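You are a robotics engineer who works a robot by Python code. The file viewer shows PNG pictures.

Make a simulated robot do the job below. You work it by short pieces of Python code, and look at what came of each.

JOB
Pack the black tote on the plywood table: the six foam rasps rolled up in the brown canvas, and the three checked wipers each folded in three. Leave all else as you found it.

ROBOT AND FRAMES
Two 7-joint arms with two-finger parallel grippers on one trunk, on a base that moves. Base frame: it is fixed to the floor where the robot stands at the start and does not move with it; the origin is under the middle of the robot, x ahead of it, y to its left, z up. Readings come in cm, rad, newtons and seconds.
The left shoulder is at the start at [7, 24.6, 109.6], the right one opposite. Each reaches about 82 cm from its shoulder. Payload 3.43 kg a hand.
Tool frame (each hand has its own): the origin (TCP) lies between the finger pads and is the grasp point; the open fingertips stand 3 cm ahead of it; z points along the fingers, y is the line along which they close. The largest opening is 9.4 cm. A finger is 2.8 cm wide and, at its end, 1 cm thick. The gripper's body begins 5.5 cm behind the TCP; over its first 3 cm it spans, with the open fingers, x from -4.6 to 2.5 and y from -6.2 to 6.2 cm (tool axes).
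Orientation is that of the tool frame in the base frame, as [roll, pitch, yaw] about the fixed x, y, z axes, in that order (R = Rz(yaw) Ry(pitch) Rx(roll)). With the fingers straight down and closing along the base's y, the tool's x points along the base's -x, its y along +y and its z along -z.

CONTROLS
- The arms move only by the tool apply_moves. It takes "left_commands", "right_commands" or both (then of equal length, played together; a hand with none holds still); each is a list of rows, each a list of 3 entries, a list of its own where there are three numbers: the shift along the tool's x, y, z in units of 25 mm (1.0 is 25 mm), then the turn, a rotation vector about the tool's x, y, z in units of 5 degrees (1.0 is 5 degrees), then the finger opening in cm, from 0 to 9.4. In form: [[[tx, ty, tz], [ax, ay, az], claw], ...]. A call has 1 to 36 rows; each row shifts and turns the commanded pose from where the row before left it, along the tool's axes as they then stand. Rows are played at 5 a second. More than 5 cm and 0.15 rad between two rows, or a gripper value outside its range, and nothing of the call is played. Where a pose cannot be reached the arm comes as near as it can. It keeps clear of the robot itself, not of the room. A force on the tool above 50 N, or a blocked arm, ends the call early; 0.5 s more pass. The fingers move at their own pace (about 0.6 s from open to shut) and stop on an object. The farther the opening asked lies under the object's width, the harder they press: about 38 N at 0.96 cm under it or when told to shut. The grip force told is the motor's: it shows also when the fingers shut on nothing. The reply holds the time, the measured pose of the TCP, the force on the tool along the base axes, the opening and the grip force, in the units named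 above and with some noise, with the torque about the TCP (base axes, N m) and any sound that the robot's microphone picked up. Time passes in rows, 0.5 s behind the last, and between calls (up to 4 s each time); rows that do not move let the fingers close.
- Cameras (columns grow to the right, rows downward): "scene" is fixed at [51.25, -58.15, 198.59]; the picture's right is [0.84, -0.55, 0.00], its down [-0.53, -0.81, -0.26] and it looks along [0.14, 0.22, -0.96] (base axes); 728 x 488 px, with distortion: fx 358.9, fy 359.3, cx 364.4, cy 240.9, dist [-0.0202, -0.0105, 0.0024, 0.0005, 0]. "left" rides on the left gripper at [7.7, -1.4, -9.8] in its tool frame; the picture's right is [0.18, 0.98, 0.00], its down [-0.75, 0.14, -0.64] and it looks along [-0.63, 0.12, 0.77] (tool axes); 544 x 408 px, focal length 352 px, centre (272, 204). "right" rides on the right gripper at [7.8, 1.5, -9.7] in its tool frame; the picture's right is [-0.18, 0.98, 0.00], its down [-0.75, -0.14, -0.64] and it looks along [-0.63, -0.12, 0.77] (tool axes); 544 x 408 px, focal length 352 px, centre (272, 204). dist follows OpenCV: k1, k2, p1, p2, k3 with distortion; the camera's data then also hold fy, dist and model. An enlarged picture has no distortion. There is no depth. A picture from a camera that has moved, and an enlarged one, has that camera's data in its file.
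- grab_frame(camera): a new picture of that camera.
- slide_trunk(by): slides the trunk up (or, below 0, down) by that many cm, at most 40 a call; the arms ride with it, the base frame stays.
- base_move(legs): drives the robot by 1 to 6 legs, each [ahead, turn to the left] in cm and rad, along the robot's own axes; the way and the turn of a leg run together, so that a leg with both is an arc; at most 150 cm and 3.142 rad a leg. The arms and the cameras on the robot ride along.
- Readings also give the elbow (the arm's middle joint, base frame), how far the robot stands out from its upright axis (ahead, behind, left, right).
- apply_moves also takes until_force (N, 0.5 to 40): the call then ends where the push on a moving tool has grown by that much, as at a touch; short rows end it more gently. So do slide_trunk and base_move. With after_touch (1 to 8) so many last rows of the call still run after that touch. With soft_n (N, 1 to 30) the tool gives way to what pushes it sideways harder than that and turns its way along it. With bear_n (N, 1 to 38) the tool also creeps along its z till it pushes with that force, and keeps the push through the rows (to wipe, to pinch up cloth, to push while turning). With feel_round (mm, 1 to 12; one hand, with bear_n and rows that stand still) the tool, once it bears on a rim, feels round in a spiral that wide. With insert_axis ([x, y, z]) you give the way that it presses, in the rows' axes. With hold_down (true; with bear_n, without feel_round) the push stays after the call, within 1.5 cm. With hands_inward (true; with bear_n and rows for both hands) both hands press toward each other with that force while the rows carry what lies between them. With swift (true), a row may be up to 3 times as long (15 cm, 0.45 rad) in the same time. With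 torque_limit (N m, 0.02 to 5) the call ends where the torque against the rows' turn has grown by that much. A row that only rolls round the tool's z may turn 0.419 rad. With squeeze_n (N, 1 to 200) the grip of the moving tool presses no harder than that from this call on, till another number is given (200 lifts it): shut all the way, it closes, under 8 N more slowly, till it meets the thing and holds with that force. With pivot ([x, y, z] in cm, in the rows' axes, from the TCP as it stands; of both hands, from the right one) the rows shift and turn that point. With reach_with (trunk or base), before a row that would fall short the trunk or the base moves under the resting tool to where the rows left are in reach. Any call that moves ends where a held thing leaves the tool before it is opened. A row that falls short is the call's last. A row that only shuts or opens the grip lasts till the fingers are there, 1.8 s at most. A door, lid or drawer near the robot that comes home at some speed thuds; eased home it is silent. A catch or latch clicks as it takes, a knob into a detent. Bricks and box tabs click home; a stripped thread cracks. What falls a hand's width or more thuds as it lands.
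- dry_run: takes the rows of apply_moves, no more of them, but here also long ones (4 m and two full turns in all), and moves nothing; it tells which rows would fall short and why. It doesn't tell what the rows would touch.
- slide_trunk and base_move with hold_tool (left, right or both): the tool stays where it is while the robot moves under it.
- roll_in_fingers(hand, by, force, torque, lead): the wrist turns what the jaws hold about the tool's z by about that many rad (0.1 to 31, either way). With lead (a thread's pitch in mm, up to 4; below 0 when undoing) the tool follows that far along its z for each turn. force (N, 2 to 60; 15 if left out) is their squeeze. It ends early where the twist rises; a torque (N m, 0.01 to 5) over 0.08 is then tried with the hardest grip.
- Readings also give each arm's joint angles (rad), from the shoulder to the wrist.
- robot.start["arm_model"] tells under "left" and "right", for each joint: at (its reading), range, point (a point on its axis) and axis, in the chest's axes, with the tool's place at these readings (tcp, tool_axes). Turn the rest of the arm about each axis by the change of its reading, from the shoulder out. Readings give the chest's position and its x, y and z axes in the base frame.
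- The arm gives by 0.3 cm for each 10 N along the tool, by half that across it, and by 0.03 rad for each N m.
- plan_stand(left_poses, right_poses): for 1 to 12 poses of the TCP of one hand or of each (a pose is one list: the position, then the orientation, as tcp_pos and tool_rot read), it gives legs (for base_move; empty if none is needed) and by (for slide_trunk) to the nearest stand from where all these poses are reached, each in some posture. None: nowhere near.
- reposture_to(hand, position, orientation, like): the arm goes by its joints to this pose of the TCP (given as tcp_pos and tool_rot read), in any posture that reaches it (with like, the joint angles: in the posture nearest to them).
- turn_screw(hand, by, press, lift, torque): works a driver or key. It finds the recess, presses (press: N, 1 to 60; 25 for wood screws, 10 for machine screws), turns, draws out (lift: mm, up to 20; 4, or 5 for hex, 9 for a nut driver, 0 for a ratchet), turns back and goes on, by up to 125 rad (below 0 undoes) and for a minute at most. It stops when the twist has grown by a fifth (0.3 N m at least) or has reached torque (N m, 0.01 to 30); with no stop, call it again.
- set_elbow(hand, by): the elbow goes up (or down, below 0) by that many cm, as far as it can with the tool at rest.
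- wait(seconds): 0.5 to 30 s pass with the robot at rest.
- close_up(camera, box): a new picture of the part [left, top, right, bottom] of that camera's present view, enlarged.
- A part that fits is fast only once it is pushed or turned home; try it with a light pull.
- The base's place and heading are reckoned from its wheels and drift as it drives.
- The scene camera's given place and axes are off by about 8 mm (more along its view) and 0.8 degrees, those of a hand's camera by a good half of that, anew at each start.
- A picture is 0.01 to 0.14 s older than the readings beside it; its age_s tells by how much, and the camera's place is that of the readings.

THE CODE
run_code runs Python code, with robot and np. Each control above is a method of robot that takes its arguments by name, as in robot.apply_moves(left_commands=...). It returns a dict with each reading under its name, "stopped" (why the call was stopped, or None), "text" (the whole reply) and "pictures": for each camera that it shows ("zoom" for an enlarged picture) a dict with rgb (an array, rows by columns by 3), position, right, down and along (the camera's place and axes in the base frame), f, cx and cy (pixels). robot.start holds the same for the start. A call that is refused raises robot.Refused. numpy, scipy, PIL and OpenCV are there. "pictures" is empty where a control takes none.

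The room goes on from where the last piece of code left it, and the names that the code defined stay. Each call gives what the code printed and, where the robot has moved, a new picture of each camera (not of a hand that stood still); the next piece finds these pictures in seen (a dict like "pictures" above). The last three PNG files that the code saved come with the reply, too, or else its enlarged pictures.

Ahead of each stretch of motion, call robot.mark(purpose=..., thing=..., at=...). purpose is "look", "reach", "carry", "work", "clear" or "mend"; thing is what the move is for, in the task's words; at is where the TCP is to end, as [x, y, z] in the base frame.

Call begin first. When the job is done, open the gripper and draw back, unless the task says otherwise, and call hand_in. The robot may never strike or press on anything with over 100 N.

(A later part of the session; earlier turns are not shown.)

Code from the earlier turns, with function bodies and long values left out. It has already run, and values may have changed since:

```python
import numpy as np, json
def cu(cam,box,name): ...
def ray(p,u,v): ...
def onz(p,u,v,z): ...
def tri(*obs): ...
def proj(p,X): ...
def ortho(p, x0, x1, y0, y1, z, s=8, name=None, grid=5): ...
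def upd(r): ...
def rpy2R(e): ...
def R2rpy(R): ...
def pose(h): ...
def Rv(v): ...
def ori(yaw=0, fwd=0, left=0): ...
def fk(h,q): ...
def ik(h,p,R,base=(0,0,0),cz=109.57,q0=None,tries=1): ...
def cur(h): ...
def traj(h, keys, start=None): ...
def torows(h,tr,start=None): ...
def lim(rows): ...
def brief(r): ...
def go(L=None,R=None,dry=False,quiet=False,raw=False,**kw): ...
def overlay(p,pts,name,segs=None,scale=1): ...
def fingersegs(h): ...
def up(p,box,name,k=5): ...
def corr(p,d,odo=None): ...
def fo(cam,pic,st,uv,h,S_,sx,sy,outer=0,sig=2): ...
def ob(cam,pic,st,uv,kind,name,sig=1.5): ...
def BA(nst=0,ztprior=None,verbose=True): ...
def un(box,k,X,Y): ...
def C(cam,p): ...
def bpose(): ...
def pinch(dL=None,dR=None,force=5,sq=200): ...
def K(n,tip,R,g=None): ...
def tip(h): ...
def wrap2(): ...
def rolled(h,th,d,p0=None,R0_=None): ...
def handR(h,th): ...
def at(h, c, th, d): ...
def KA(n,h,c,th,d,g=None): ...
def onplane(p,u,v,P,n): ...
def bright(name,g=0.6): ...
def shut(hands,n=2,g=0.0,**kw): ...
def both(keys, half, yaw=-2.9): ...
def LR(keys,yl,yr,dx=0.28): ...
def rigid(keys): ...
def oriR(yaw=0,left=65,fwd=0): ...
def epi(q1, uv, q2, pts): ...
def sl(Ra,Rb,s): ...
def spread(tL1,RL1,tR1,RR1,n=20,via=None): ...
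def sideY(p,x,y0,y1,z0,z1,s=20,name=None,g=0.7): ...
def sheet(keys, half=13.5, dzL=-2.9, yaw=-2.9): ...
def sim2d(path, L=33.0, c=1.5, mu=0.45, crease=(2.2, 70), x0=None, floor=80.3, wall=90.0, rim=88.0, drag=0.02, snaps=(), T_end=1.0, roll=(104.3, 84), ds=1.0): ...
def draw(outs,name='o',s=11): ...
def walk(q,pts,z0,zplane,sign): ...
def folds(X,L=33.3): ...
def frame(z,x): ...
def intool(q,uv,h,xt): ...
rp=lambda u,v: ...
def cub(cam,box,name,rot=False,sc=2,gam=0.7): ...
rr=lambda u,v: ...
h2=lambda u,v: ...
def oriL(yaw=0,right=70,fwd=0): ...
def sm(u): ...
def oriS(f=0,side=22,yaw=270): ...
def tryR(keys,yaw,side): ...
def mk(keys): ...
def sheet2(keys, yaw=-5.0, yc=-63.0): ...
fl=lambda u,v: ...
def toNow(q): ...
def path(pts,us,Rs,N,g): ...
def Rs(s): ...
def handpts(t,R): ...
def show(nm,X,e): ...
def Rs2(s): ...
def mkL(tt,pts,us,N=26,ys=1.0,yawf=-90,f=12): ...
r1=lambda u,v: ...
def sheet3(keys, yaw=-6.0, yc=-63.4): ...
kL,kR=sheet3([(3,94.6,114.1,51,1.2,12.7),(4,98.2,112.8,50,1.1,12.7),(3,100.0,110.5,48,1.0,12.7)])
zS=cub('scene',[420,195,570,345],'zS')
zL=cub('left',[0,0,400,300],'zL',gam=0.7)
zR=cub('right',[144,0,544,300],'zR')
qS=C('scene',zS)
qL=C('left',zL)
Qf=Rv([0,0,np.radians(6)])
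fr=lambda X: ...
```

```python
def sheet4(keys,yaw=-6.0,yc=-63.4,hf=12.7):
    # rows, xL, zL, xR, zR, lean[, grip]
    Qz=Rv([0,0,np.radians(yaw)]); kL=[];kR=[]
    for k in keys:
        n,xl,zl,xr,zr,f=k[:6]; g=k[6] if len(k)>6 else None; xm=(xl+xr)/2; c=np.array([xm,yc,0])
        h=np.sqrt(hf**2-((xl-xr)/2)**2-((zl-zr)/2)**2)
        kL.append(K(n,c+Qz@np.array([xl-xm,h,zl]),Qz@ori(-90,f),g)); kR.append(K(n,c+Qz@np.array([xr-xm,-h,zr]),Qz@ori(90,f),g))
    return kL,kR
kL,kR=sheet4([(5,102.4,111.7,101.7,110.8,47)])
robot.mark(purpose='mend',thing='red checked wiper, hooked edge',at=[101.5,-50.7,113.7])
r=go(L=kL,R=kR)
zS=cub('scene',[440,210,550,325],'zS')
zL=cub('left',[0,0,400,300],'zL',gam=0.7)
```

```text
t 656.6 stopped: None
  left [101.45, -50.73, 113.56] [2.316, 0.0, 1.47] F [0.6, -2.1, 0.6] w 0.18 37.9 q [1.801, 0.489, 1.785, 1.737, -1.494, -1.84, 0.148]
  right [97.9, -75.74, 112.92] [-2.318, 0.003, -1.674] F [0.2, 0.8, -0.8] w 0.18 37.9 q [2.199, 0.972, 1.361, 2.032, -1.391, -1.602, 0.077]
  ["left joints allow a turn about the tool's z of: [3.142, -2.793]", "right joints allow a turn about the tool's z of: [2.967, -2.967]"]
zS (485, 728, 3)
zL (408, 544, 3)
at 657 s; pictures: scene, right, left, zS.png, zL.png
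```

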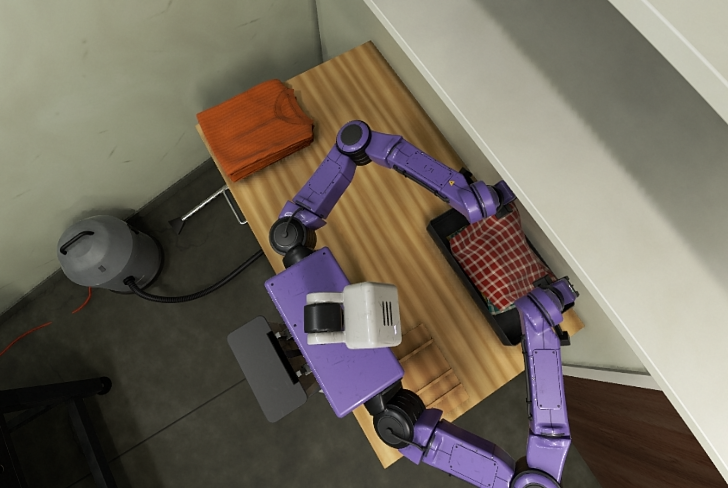

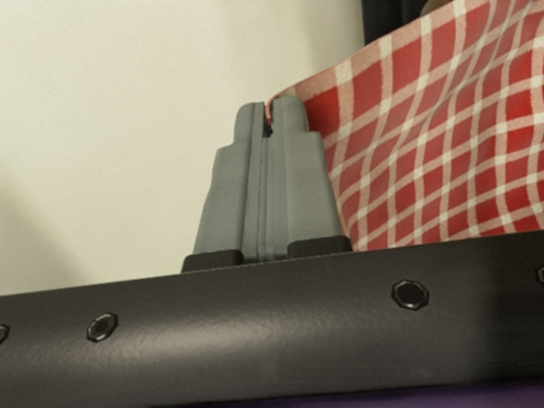

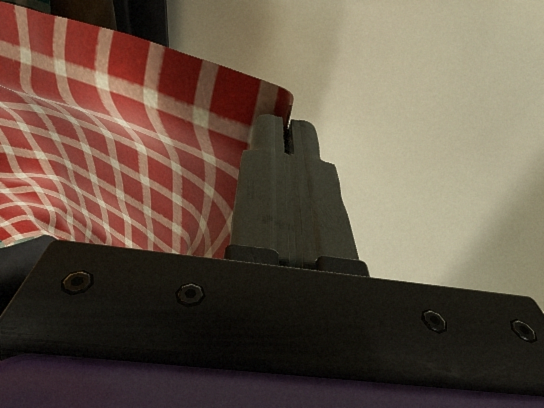

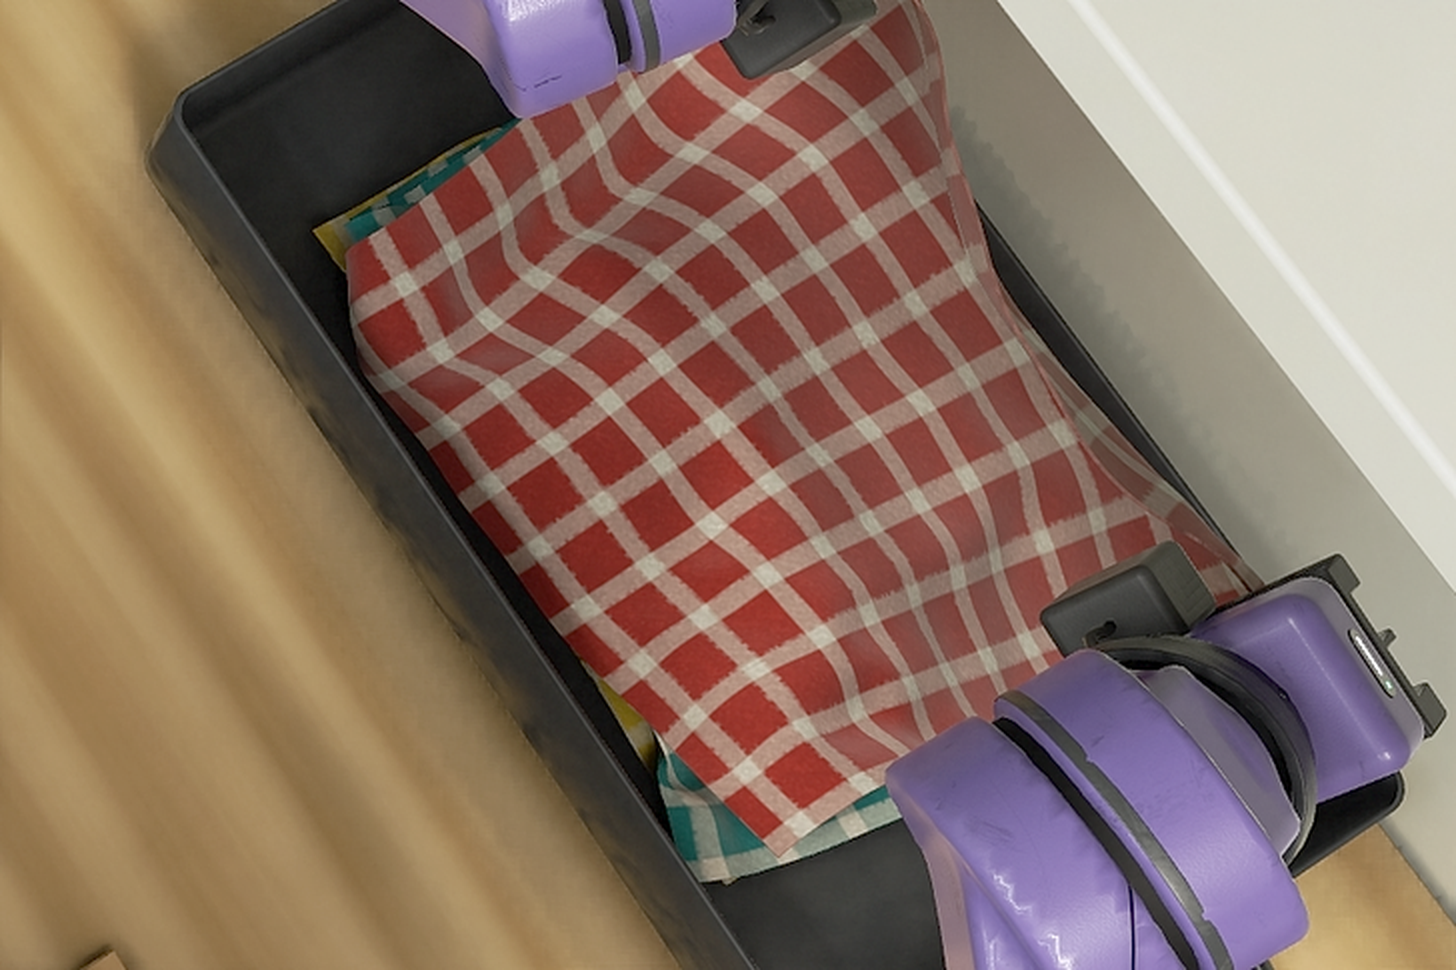

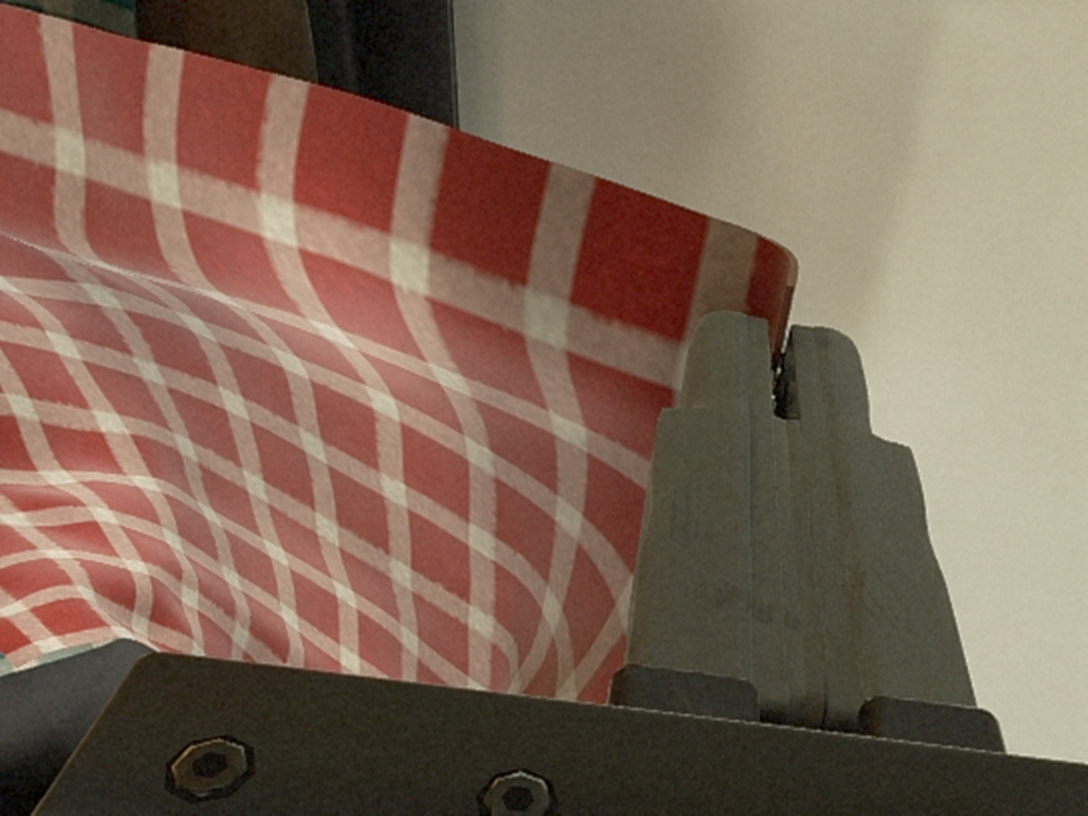

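```python
qS=C('scene',zS); qL=C('left',zL)
fr=lambda X:(Qf@(X-[X[0],-63.4,0])+[X[0],0,0]).round(1)
Ss=[(405,285),(455,250),(505,212),(548,175),(595,135),(640,90)]
for b in [(162,182),(68,155)]:
    print(b,[(i,fr(X).tolist(),e[0]) for i,a in enumerate(Ss) for X,e in [tri((qS,*h2(*a)),(qL,*h2(*b)))] if e[0]<1.2])
print(fr(tip('left')),fr(tip('right')))
zS2=cub('scene',[450,222,498,262],'zS2')
zR=cub('right',[344,60,544,260],'zR')
```

```text
(162, 182) [(4, [98.9, 11.2, 96.6], 0.64), (5, [99.2, 11.7, 98.8], 0.33)]
(68, 155) [(3, [98.0, 11.1, 93.8], 0.76), (4, [98.3, 11.5, 96.0], 0.19), (5, [98.4, 12.1, 98.8], 1.09)]
[102.3  12.4 111.5] [101.4 -12.5 110.9]
zS2 (485, 728, 3)
zR (408, 544, 3)
at 657 s; pictures: zS2.png, zR.png
```

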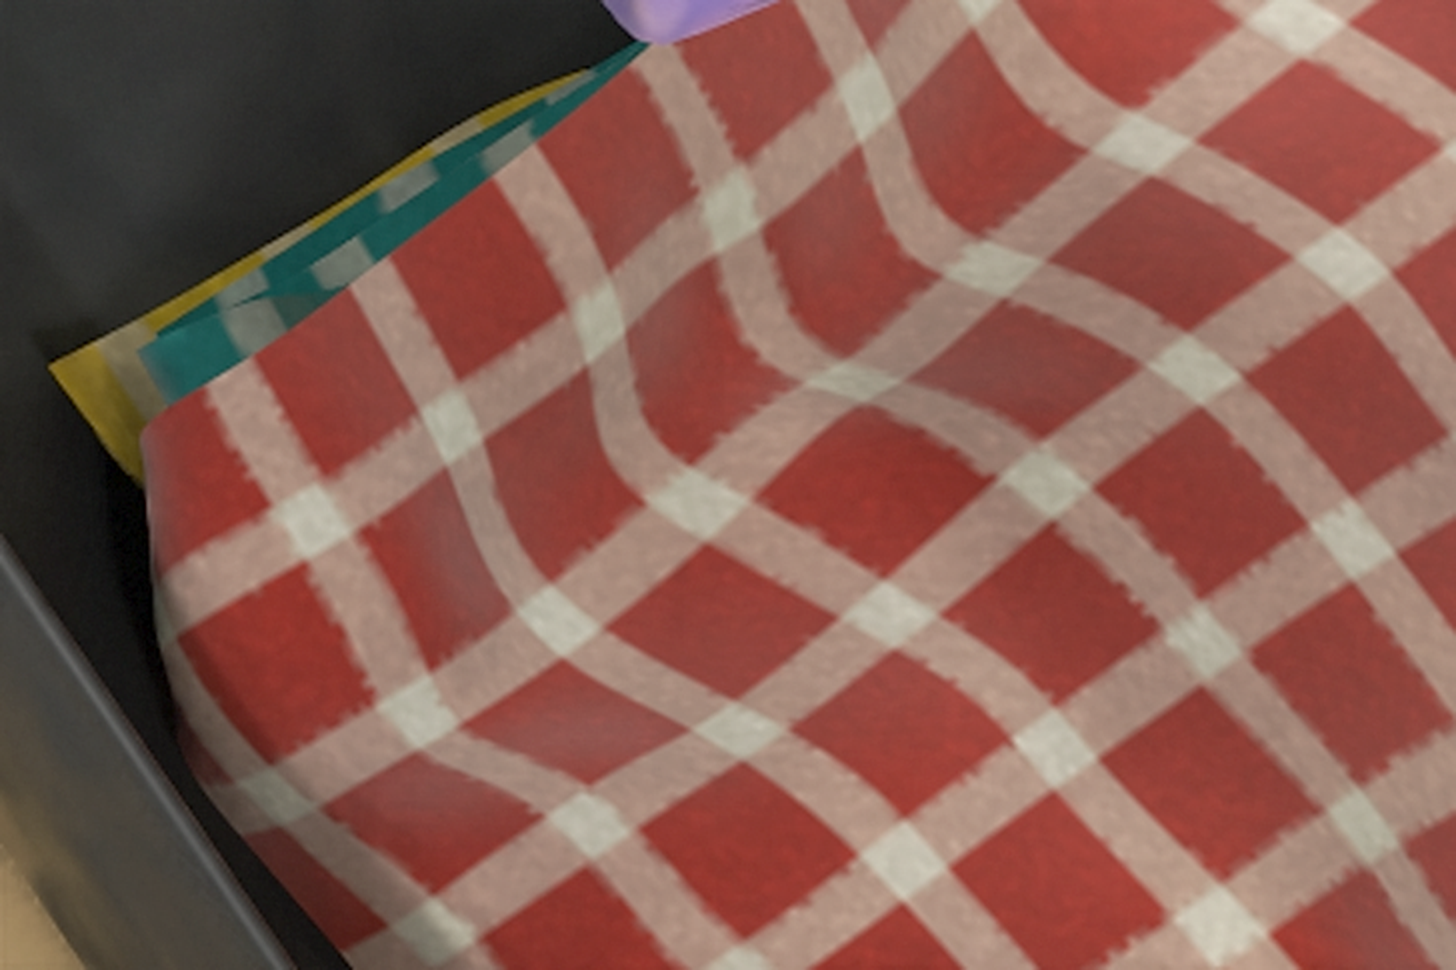

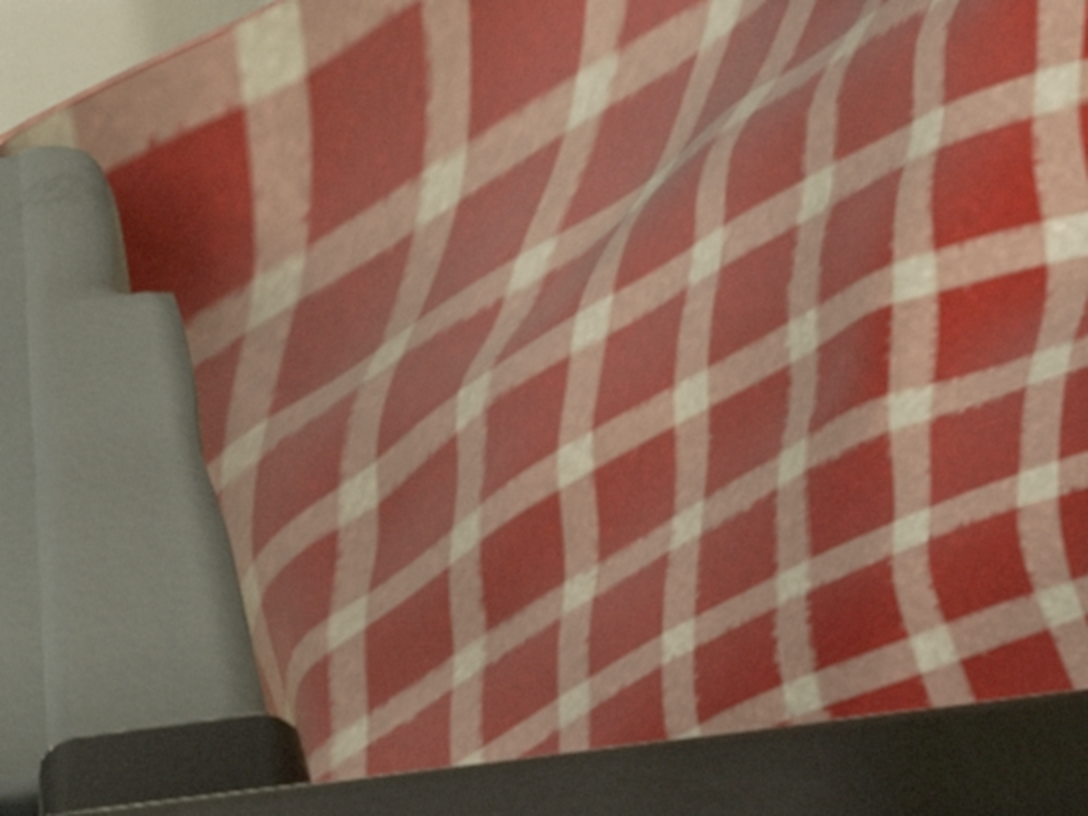

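```python
kL,kR=sheet4([(5,105.2,111.9,101.9,110.8,46)])
r=go(L=kL,R=kR)
zS=cub('scene',[440,210,550,325],'zS')
zS2=cub('scene',[450,222,498,262],'zS2')
```

```text
t 658.7 stopped: None
  left [104.33, -51.04, 113.82] [2.339, -0.007, 1.468] F [0.5, -1.5, 0.9] w 0.18 38.4 q [1.784, 0.426, 1.801, 1.593, -1.51, -1.817, 0.051]
  right [98.18, -75.54, 112.98] [-2.34, 0.003, -1.674] F [-0.1, 0.8, -0.8] w 0.18 38.5 q [2.201, 0.951, 1.36, 2.002, -1.36, -1.609, 0.066]
  ["left joints allow a turn about the tool's z of: [2.967, -2.967]", "right joints allow a turn about the tool's z of: [2.967, -2.967]"]
zS (485, 728, 3)
zS2 (485, 728, 3)
at 659 s; pictures: scene, left, zS.png, zS2.png
```

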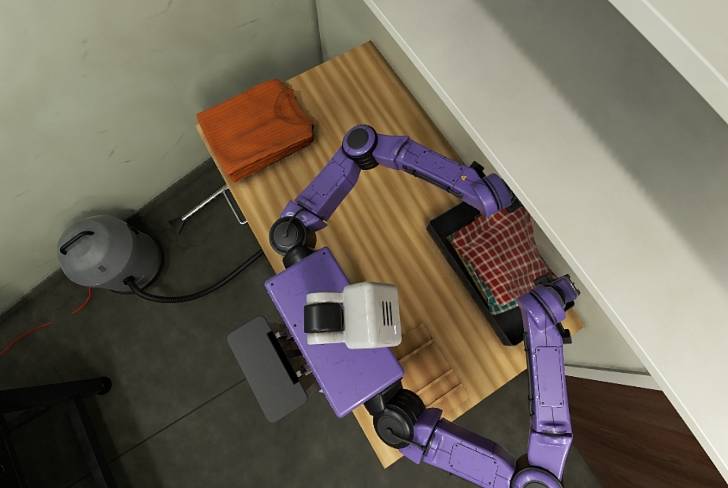

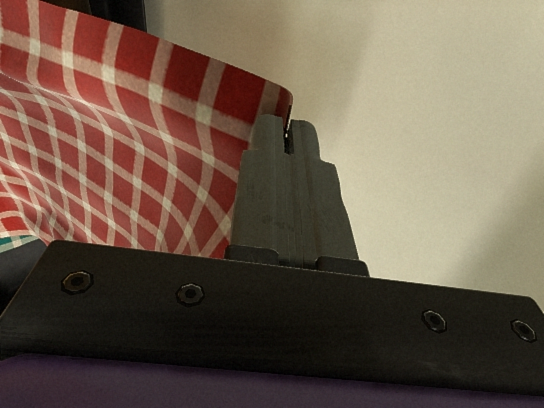

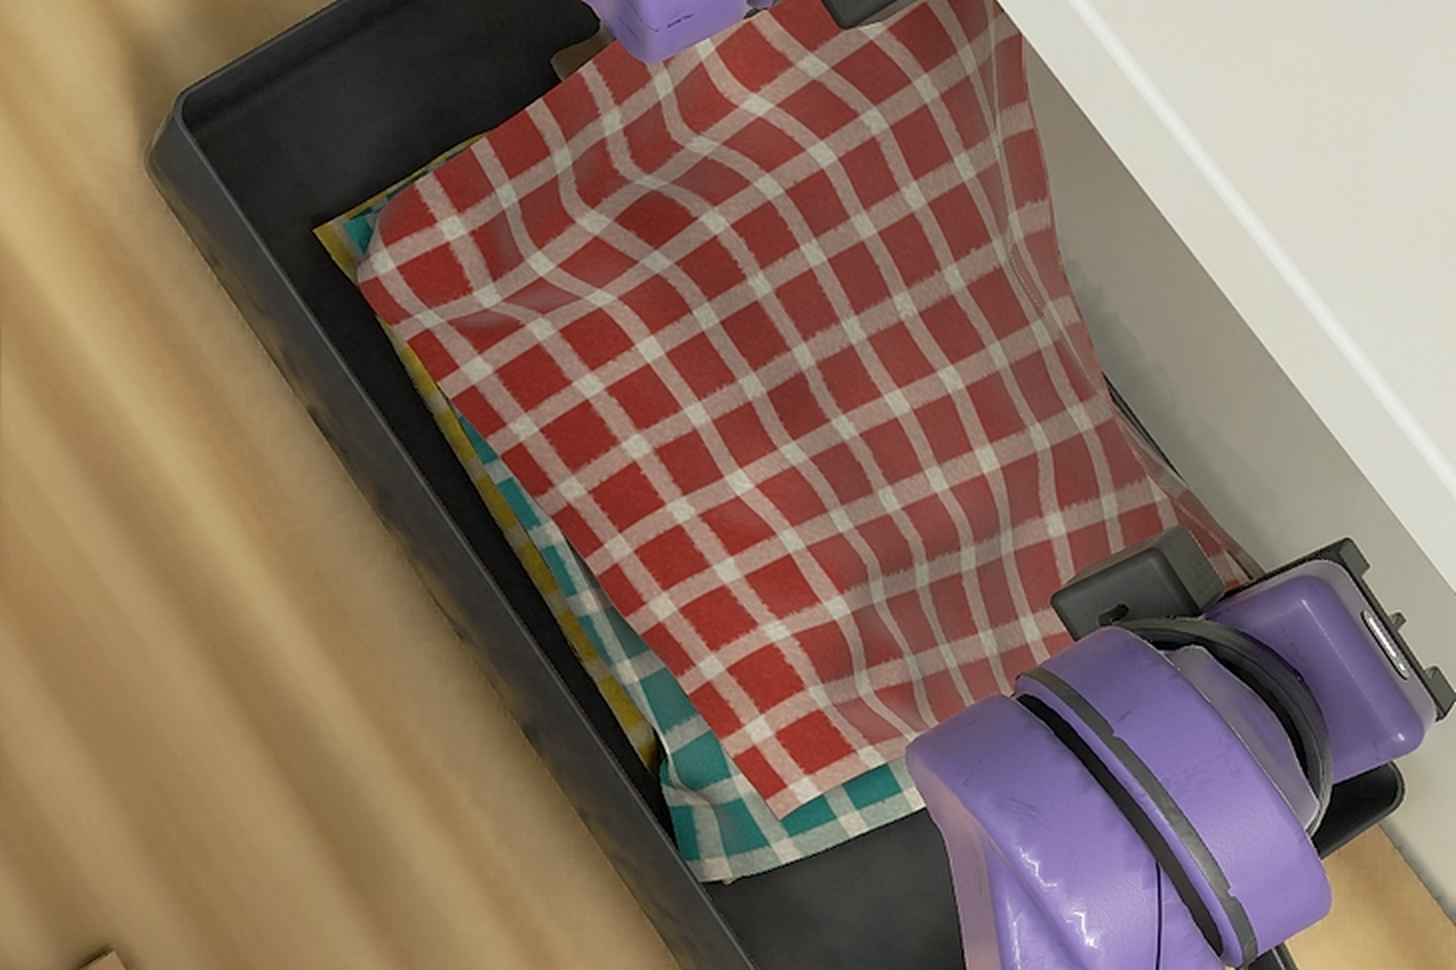

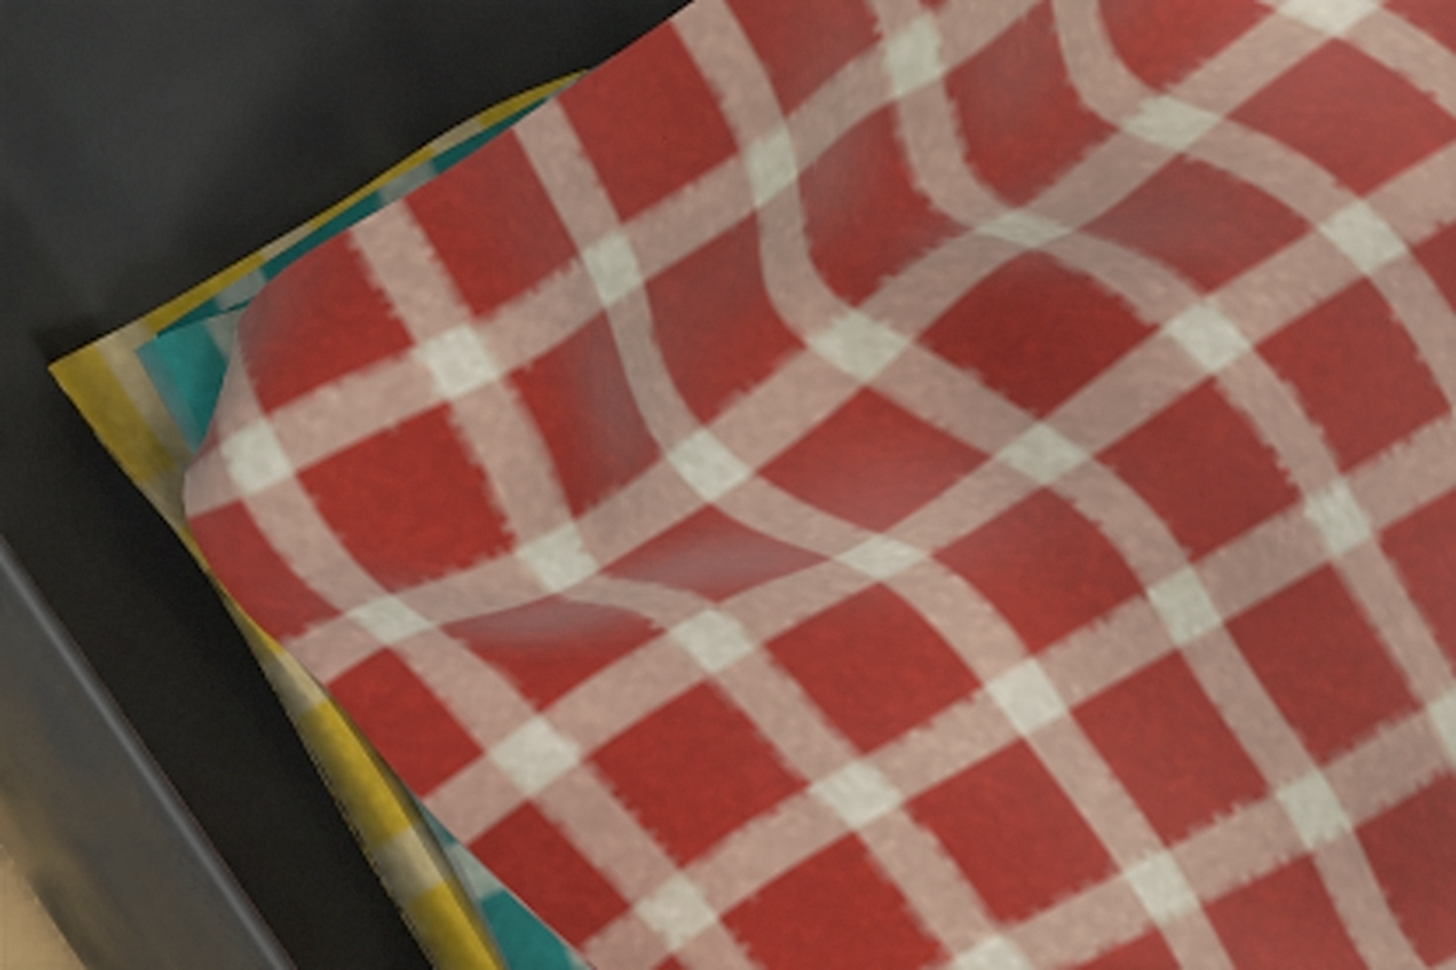

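```python
kL,kR=sheet4([(3,106.5,112.3,101.9,110.5,46)])
r=go(L=kL,R=kR)
zS=cub('scene',[440,210,550,325],'zS')
zS2=cub('scene',[450,222,498,262],'zS2')
```

```text
t 660.2 stopped: None
  left [105.53, -51.23, 114.24] [2.339, -0.009, 1.47] F [0.6, -1.7, 0.3] w 0.18 37.9 q [1.789, 0.4, 1.799, 1.531, -1.518, -1.794, 0.009]
  right [98.18, -75.31, 112.7] [-2.34, 0.003, -1.674] F [-0.1, 0.4, -1.0] w 0.18 38.5 q [2.199, 0.948, 1.356, 2.005, -1.367, -1.606, 0.075]
  ["left joints allow a turn about the tool's z of: [2.967, -2.967]", "right joints allow a turn about the tool's z of: [2.967, -2.967]"]
zS (485, 728, 3)
zS2 (485, 728, 3)
at 661 s; pictures: scene, left, zS.png, zS2.png
```

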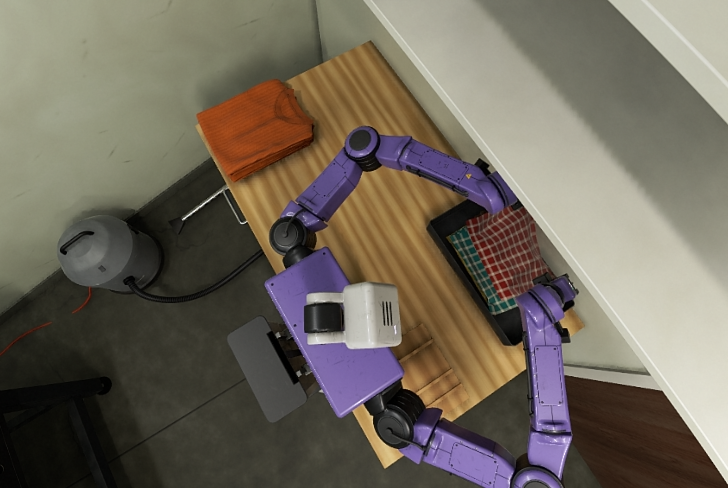

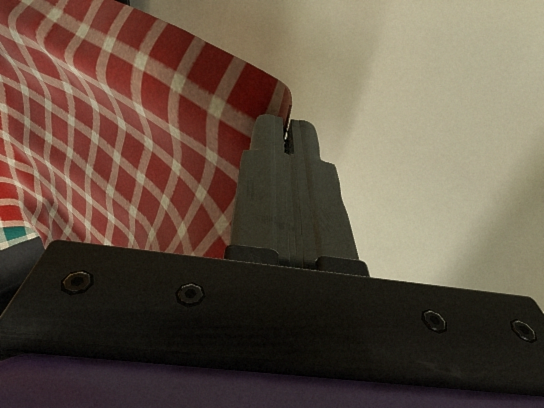

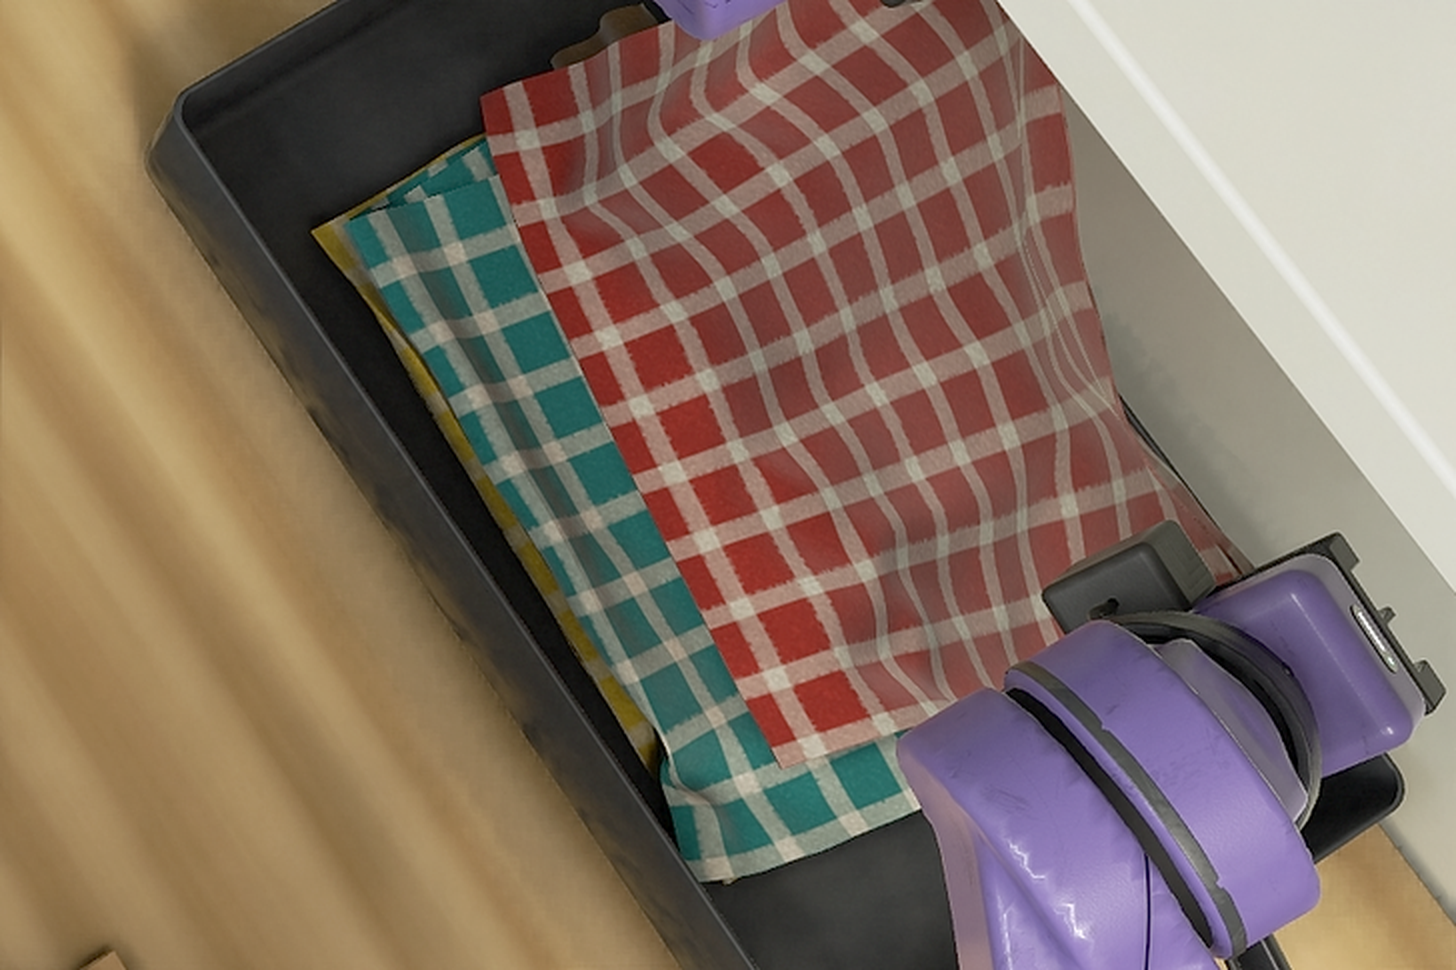

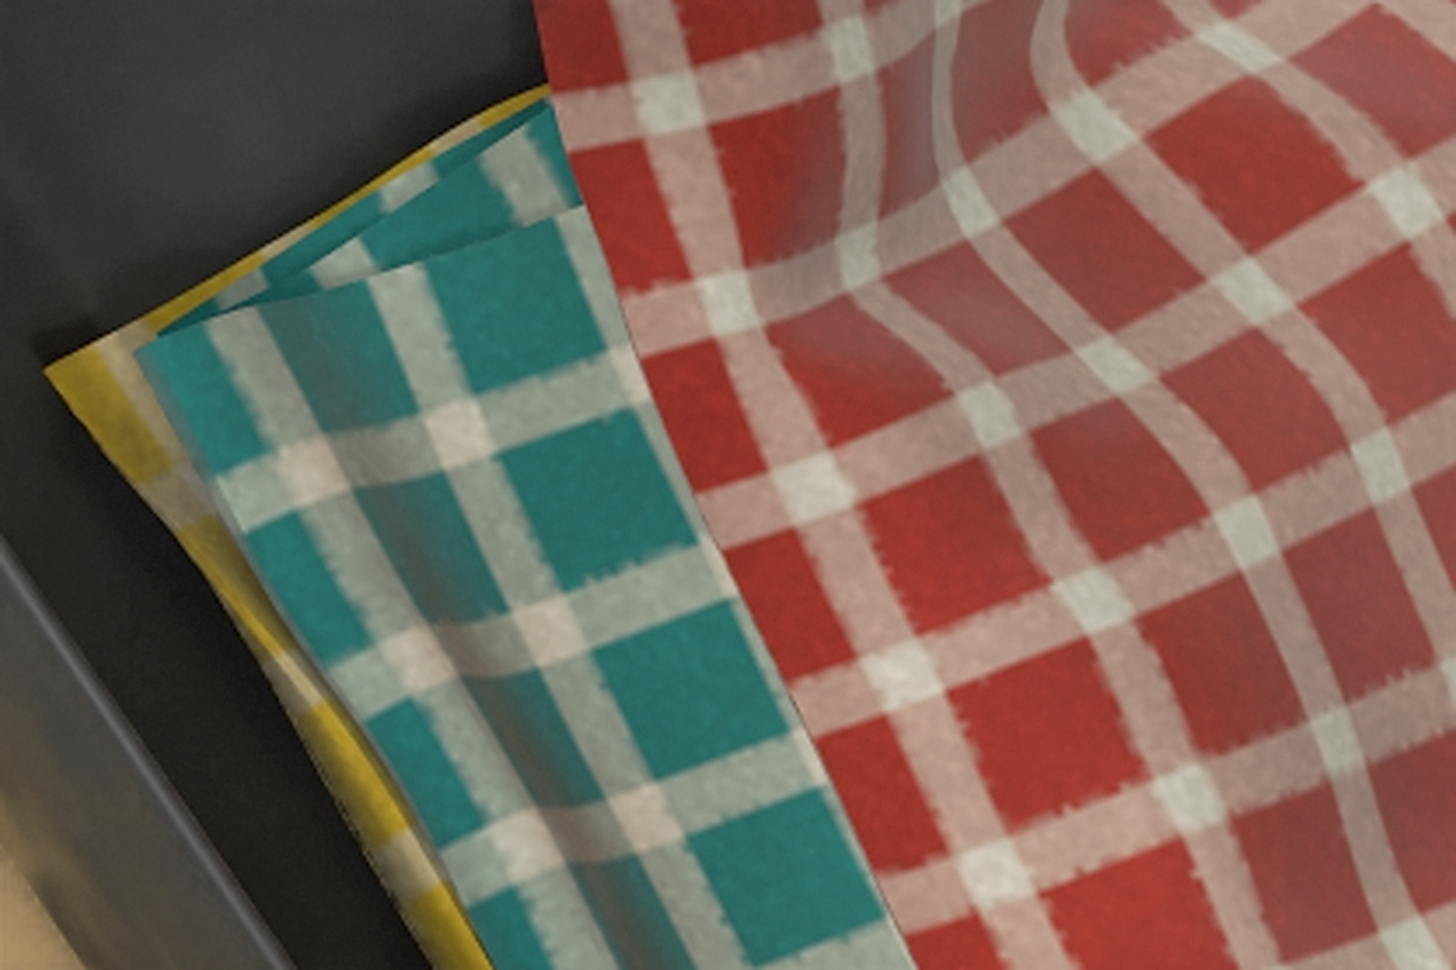

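```python
qS=C('scene',zS)
print([fr(onz(qS,*h2(*uv),83)).tolist() for uv in [(482,97),(520,240),(600,410),(680,565),(778,765)]])
cands={
'a':[(0,86,116,50),(3,91,115.3,50),(4,98,111.5,48),(3,102,107.5,46),(4,106,107.3,45),(4,108,107.3,45)],
'b':[(0,86,117,50),(3,91,116,50),(4,98,111.5,48),(3,102,108,46),(4,105.5,108,45),(4,107,108,45)],
'c':[(0,86,116,50),(3,91,115,50),(4,97,110.5,48),(3,101,106.5,46),(4,106,106,45),(4,110,106,45)]}
outs=[]
for k,keys in cands.items():
  for mu in(0.3,0.55):
    P=mk(keys); o=sim2d(P,L=31.3,crease=None,floor=82.5,mu=mu,snaps=[p[0] for p in P[1:]]); outs.append(o); print(k,mu,[X[-1].round(1).tolist() for X in o])
draw(outs,'o',s=9)
```

```text
[[101.4, 16.1, 83.0], [99.5, 10.5, 83.0], [98.7, 3.4, 83.0], [98.1, -3.1, 83.0], [97.2, -11.2, 83.0]]
a 0.3 [[88.3, 83.9], [88.5, 82.6], [88.5, 82.6], [88.5, 82.6], [88.0, 84.8], [88.1, 84.9]]
a 0.55 [[88.3, 83.9], [88.6, 82.6], [88.6, 82.6], [88.5, 82.6], [88.2, 84.8], [88.1, 84.9]]
b 0.3 [[88.5, 84.6], [88.9, 82.6], [88.9, 82.6], [88.7, 82.6], [88.5, 84.5], [88.1, 84.8]]
b 0.55 [[88.5, 84.6], [88.8, 82.6], [88.8, 82.6], [88.7, 82.6], [88.5, 84.2], [88.0, 84.8]]
c 0.3 [[88.2, 83.6], [87.9, 82.6], [88.0, 82.6], [88.1, 82.6], [88.0, 84.9], [87.9, 85.1]]
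c 0.55 [[88.2, 83.6], [88.1, 82.6], [88.0, 82.6], [88.1, 82.6], [88.3, 84.9], [87.8, 85.1]]
at 661 s; pictures: o.png
```

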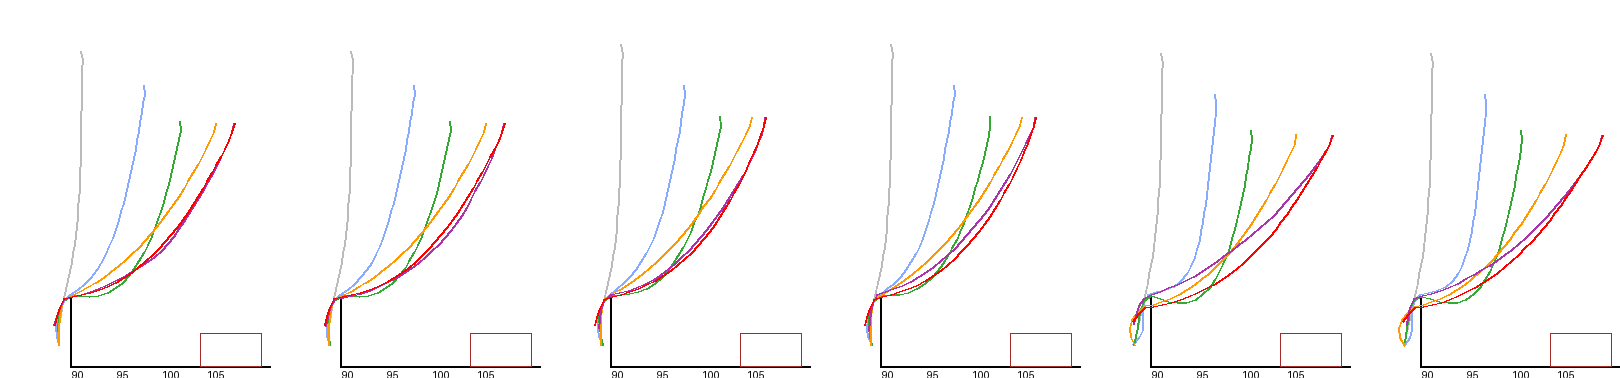

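```python
def sheet4(keys,yaw=-6.0,yc=-63.5,hf=12.8):
    Qz=Rv([0,0,np.radians(yaw)]); kL=[];kR=[]
    for k in keys:
        n,xl,zl,xr,zr,f=k[:6]; g=k[6] if len(k)>6 else None; xm=(xl+xr)/2; c=np.array([xm,yc,0])
        h=np.sqrt(hf**2-((xl-xr)/2)**2-((zl-zr)/2)**2)
        kL.append(K(n,c+Qz@np.array([xl-xm,h,zl]),Qz@ori(-90,f),g)); kR.append(K(n,c+Qz@np.array([xr-xm,-h,zr]),Qz@ori(90,f),g))
    return kL,kR
kL,kR=sheet4([(4,102.5,115.9,100.3,114.8,38),(5,96.3,116.0,97.0,115.4,25),(2,95.3,115.9,96.4,115.2,22)])
go(L=kL,R=kR,dry=True)
robot.mark(purpose='mend',thing='red checked wiper, edge laid too far forward',at=[95.5,-50.7,118.7])
r=go(L=kL,R=kR)
upd(robot.wait(seconds=1.5))
zS=cub('scene',[440,210,550,325],'zS')
zL=cub('left',[0,0,400,300],'zL',gam=0.7)
zR=cub('right',[144,0,544,300],'zR')
```

```text
{'left_commands': array([1.58, 0.04]), 'right_commands': array([1.48, 0.04])} 11 every row is in reach
t 663.8 stopped: None
  left [95.47, -50.82, 118.52] [2.756, -0.005, 1.468] F [0.7, -1.0, 0.5] w 0.18 38.2 q [2.039, 0.377, 1.745, 1.475, -0.726, -2.197, 0.241]
  right [93.61, -76.2, 118.13] [-2.752, 0.002, -1.672] F [0.7, 0.7, -1.0] w 0.18 37.7 q [2.367, 0.843, 1.344, 1.735, -0.651, -1.995, 0.026]
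  ["left joints allow a turn about the tool's z of: [3.665, -3.665]", "right joints allow a turn about the tool's z of: [3.491, -3.665]"]
zS (485, 728, 3)
zL (408, 544, 3)
zR (408, 544, 3)
at 665 s; pictures: scene, right, left, zS.png, zL.png, zR.png
```

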